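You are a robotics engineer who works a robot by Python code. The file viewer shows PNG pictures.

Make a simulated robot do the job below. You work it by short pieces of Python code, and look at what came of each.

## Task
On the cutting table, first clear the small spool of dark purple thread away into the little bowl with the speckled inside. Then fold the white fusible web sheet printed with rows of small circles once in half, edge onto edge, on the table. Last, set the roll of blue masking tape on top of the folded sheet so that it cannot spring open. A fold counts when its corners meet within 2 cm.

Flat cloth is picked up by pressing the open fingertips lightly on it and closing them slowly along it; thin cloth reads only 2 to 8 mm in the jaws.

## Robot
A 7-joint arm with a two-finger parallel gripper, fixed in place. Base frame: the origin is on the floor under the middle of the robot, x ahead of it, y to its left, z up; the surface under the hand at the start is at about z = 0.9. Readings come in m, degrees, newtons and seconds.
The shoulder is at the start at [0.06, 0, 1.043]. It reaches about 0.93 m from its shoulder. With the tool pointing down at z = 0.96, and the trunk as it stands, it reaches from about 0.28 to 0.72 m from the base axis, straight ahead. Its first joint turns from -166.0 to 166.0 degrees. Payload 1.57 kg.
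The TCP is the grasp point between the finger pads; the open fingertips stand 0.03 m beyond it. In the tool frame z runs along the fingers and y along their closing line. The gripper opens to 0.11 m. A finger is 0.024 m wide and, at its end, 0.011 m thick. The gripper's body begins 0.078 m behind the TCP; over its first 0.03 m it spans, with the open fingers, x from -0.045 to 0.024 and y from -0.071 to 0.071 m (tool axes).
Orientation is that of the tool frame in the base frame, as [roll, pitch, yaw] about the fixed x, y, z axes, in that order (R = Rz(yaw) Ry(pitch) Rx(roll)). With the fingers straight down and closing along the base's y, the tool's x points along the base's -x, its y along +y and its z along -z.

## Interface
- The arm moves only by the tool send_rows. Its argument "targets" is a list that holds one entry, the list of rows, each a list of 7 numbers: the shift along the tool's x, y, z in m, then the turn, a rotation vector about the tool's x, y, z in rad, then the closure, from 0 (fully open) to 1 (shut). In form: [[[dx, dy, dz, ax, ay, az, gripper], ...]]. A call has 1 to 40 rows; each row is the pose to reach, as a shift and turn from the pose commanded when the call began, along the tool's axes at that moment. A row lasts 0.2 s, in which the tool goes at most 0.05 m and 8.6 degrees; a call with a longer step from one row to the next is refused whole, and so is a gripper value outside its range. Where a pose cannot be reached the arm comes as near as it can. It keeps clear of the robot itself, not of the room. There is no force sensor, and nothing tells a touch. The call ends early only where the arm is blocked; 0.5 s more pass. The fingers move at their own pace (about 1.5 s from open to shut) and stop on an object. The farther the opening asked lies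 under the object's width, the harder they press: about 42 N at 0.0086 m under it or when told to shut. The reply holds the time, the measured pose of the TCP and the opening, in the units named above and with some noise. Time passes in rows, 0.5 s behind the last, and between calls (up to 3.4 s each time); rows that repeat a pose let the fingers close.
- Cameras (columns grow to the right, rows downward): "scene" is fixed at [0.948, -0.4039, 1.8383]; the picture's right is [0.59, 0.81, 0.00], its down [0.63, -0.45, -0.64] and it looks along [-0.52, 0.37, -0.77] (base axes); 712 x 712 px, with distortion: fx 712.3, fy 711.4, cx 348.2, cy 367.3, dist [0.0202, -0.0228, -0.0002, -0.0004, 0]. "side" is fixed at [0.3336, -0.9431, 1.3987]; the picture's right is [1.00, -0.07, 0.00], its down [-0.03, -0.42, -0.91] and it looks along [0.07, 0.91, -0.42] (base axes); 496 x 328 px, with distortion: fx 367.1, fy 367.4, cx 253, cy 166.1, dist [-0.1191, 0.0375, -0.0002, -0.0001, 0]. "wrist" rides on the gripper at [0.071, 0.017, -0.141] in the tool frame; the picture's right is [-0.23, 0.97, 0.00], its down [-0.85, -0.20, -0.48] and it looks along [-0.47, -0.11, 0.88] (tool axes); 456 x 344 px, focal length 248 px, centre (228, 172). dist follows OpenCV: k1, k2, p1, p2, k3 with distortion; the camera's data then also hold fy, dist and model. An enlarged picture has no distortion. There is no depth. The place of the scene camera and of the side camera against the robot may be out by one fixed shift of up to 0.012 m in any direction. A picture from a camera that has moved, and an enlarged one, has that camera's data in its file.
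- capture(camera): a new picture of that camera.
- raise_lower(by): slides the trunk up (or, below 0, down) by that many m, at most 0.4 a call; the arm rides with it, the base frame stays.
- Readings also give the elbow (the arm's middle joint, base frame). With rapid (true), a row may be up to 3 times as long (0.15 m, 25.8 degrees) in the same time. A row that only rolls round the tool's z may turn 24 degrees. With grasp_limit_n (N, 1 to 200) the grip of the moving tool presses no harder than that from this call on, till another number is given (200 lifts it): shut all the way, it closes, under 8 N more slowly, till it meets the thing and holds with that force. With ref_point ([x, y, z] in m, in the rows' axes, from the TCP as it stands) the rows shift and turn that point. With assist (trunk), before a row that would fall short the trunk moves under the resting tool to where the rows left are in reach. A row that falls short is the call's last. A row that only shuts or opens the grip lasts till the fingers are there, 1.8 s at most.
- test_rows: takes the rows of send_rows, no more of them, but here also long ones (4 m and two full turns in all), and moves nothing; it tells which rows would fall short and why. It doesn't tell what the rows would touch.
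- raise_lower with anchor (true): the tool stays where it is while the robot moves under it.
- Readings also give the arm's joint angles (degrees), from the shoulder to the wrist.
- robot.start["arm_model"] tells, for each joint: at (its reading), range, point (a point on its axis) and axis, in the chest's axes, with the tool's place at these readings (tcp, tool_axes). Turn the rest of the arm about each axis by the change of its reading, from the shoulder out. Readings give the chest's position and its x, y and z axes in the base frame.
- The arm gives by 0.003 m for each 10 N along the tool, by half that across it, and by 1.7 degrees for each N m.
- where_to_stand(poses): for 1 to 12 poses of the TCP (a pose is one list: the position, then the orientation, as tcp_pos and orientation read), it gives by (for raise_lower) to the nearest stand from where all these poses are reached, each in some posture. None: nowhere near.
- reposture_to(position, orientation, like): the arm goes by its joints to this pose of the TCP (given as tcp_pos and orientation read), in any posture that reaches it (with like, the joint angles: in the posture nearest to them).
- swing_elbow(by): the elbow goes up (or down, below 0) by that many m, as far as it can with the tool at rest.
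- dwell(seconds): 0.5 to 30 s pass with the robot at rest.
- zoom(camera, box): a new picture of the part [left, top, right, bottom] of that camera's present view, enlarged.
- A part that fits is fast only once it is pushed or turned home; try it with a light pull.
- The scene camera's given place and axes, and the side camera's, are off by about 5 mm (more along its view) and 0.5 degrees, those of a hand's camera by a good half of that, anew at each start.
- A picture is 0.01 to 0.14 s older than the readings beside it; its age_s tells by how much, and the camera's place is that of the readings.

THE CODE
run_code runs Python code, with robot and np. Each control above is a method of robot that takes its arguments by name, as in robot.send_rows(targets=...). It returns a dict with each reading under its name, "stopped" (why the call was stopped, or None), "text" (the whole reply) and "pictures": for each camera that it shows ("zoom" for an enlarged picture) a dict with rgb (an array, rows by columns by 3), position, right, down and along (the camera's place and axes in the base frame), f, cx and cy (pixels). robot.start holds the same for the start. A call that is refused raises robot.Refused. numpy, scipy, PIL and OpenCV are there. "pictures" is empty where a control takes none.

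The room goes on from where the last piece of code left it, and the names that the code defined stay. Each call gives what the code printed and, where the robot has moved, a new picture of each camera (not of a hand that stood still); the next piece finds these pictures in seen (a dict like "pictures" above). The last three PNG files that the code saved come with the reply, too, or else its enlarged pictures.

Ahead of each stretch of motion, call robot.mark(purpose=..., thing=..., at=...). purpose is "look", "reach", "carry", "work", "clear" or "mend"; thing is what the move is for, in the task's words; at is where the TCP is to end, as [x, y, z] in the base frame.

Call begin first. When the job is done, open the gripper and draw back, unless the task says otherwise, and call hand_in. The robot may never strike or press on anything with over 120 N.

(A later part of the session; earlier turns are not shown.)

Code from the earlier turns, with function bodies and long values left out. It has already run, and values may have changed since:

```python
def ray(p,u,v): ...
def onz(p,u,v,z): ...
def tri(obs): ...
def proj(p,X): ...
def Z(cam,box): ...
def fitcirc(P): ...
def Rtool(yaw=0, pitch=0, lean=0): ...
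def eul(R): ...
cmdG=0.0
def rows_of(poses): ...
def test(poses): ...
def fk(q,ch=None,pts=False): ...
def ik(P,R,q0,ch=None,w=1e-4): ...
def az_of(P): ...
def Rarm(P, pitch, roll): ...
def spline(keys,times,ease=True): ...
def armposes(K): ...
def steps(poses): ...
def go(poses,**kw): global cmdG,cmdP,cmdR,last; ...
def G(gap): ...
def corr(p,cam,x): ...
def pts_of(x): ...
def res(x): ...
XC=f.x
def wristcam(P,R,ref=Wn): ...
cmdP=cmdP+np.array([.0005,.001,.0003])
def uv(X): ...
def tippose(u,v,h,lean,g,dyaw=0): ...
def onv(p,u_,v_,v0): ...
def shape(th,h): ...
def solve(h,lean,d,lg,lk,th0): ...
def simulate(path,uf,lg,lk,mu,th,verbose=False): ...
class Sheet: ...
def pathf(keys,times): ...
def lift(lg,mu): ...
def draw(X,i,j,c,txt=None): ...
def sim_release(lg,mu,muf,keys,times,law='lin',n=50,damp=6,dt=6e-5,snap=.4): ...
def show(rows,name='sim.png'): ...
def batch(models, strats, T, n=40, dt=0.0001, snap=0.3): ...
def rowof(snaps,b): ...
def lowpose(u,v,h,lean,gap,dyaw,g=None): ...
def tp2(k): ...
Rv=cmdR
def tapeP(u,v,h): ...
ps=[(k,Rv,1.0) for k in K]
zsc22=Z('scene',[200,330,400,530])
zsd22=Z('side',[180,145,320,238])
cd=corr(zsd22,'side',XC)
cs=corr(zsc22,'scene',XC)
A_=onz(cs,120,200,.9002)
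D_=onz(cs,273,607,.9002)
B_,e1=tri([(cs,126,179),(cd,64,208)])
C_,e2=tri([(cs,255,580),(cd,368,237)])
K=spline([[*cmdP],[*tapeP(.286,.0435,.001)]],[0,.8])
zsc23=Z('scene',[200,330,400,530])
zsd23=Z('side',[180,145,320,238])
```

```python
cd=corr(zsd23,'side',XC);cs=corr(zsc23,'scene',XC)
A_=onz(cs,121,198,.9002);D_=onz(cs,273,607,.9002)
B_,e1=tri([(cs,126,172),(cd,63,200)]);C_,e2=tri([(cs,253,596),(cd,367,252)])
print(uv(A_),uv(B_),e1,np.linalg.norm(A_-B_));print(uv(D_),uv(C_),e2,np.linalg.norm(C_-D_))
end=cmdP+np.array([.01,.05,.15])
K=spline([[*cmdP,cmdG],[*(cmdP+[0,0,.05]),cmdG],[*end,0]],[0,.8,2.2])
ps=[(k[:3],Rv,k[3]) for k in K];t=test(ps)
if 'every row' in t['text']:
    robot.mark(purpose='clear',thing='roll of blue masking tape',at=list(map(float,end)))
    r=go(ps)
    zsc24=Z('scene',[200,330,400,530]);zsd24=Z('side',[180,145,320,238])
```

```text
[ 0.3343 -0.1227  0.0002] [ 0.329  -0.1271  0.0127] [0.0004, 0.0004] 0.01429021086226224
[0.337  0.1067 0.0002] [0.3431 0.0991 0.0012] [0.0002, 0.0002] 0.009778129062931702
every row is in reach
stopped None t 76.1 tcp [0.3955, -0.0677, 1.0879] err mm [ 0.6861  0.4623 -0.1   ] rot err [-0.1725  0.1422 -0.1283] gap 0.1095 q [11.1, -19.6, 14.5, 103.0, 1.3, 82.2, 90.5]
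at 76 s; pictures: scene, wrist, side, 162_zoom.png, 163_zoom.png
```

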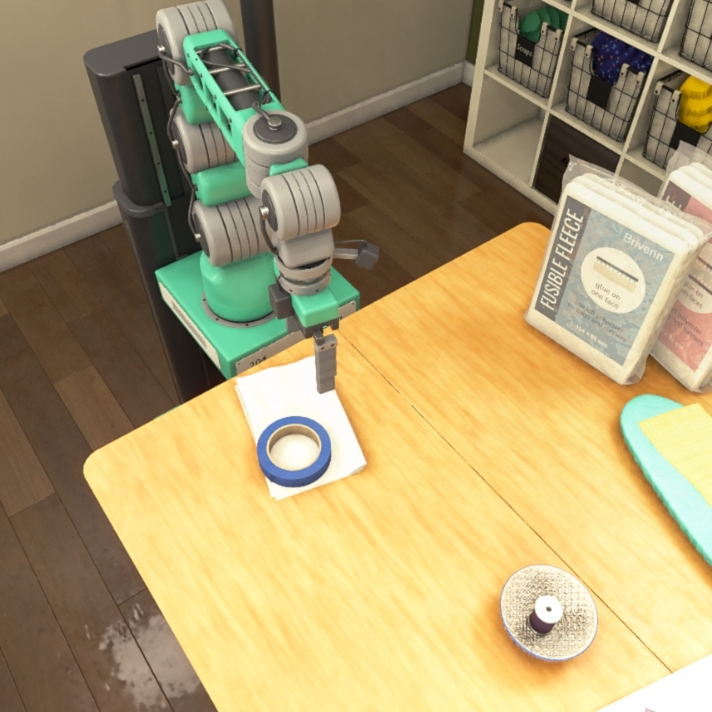

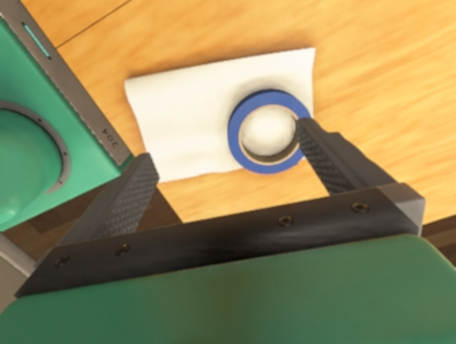

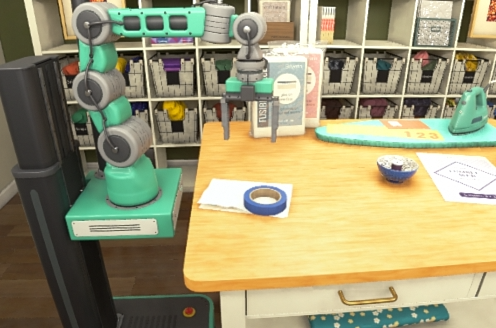

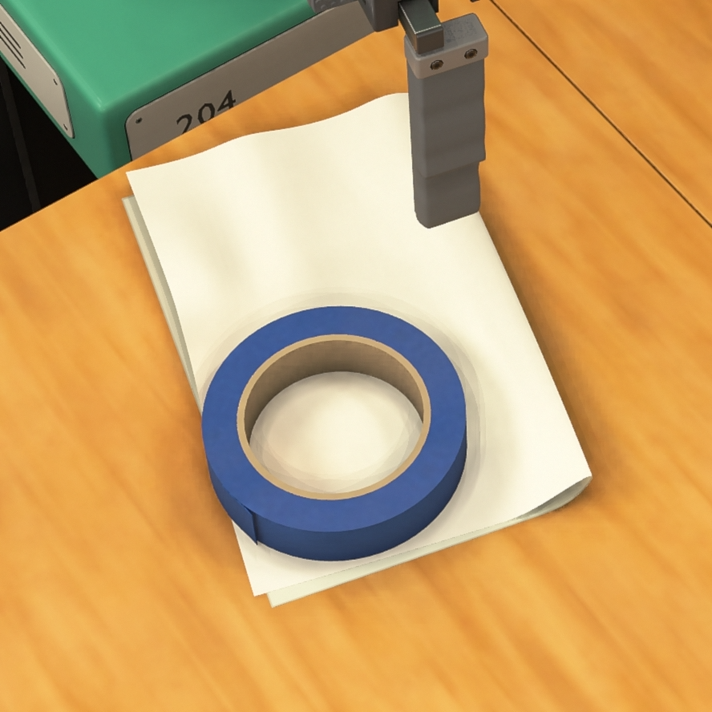

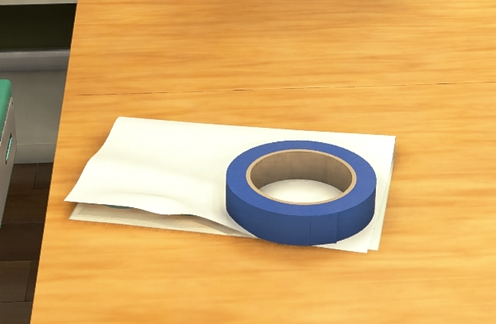

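```python
zf1=Z('scene',[205,350,325,470]);zf2=Z('side',[180,175,263,230]);zf3=Z('scene',[485,550,615,680])
cd=corr(zsd24,'side',XC);cs=corr(zsc24,'scene',XC)
A_,e0=tri([(cs,121,198),(cd,69,218)]);D_,e3=tri([(cs,273,607),(cd,378,250)])
B_,e1=tri([(cs,126,172),(cd,63,200)]);C_,e2=tri([(cs,253,596),(cd,367,252)])
print(uv(A_),uv(B_),e0,e1,np.linalg.norm(A_-B_));print(uv(D_),uv(C_),e3,e2,np.linalg.norm(C_-D_))
for X in (A_,B_): print(proj(corr(zf1,'scene',XC),X),proj(corr(zf2,'side',XC),X))
```

```text
[ 0.3344 -0.1218  0.0013] [ 0.329  -0.1271  0.0127] [0.0, 0.0] [0.0004, 0.0004] 0.013652200764297235
[ 0.3369  0.1064 -0.0002] [0.3431 0.0991 0.0012] [0.0001, 0.0001] [0.0002, 0.0002] 0.009620740583401496
[171.7858 211.5344] [113.6778 192.7706]
[179.8624 166.864 ] [104.1868 162.9417]
at 76 s; pictures: 165_zoom.png, 166_zoom.png, 167_zoom.png
```

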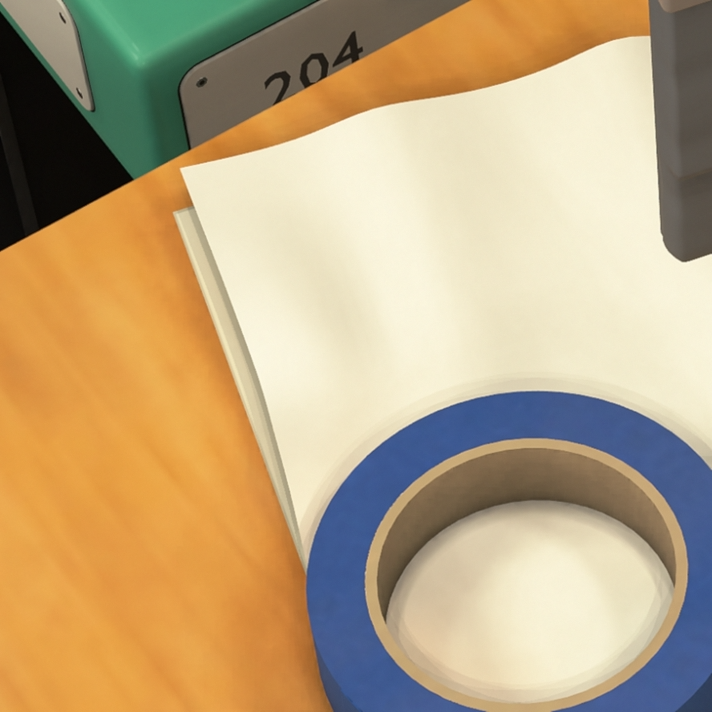

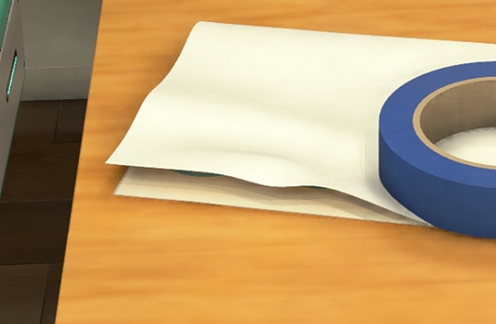

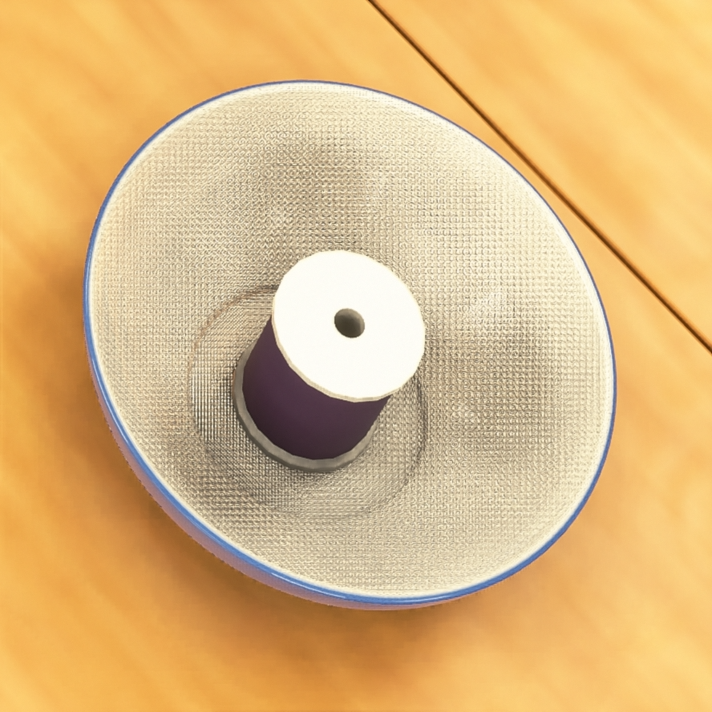

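Request:
hand_in()

```text
Handed in.
```

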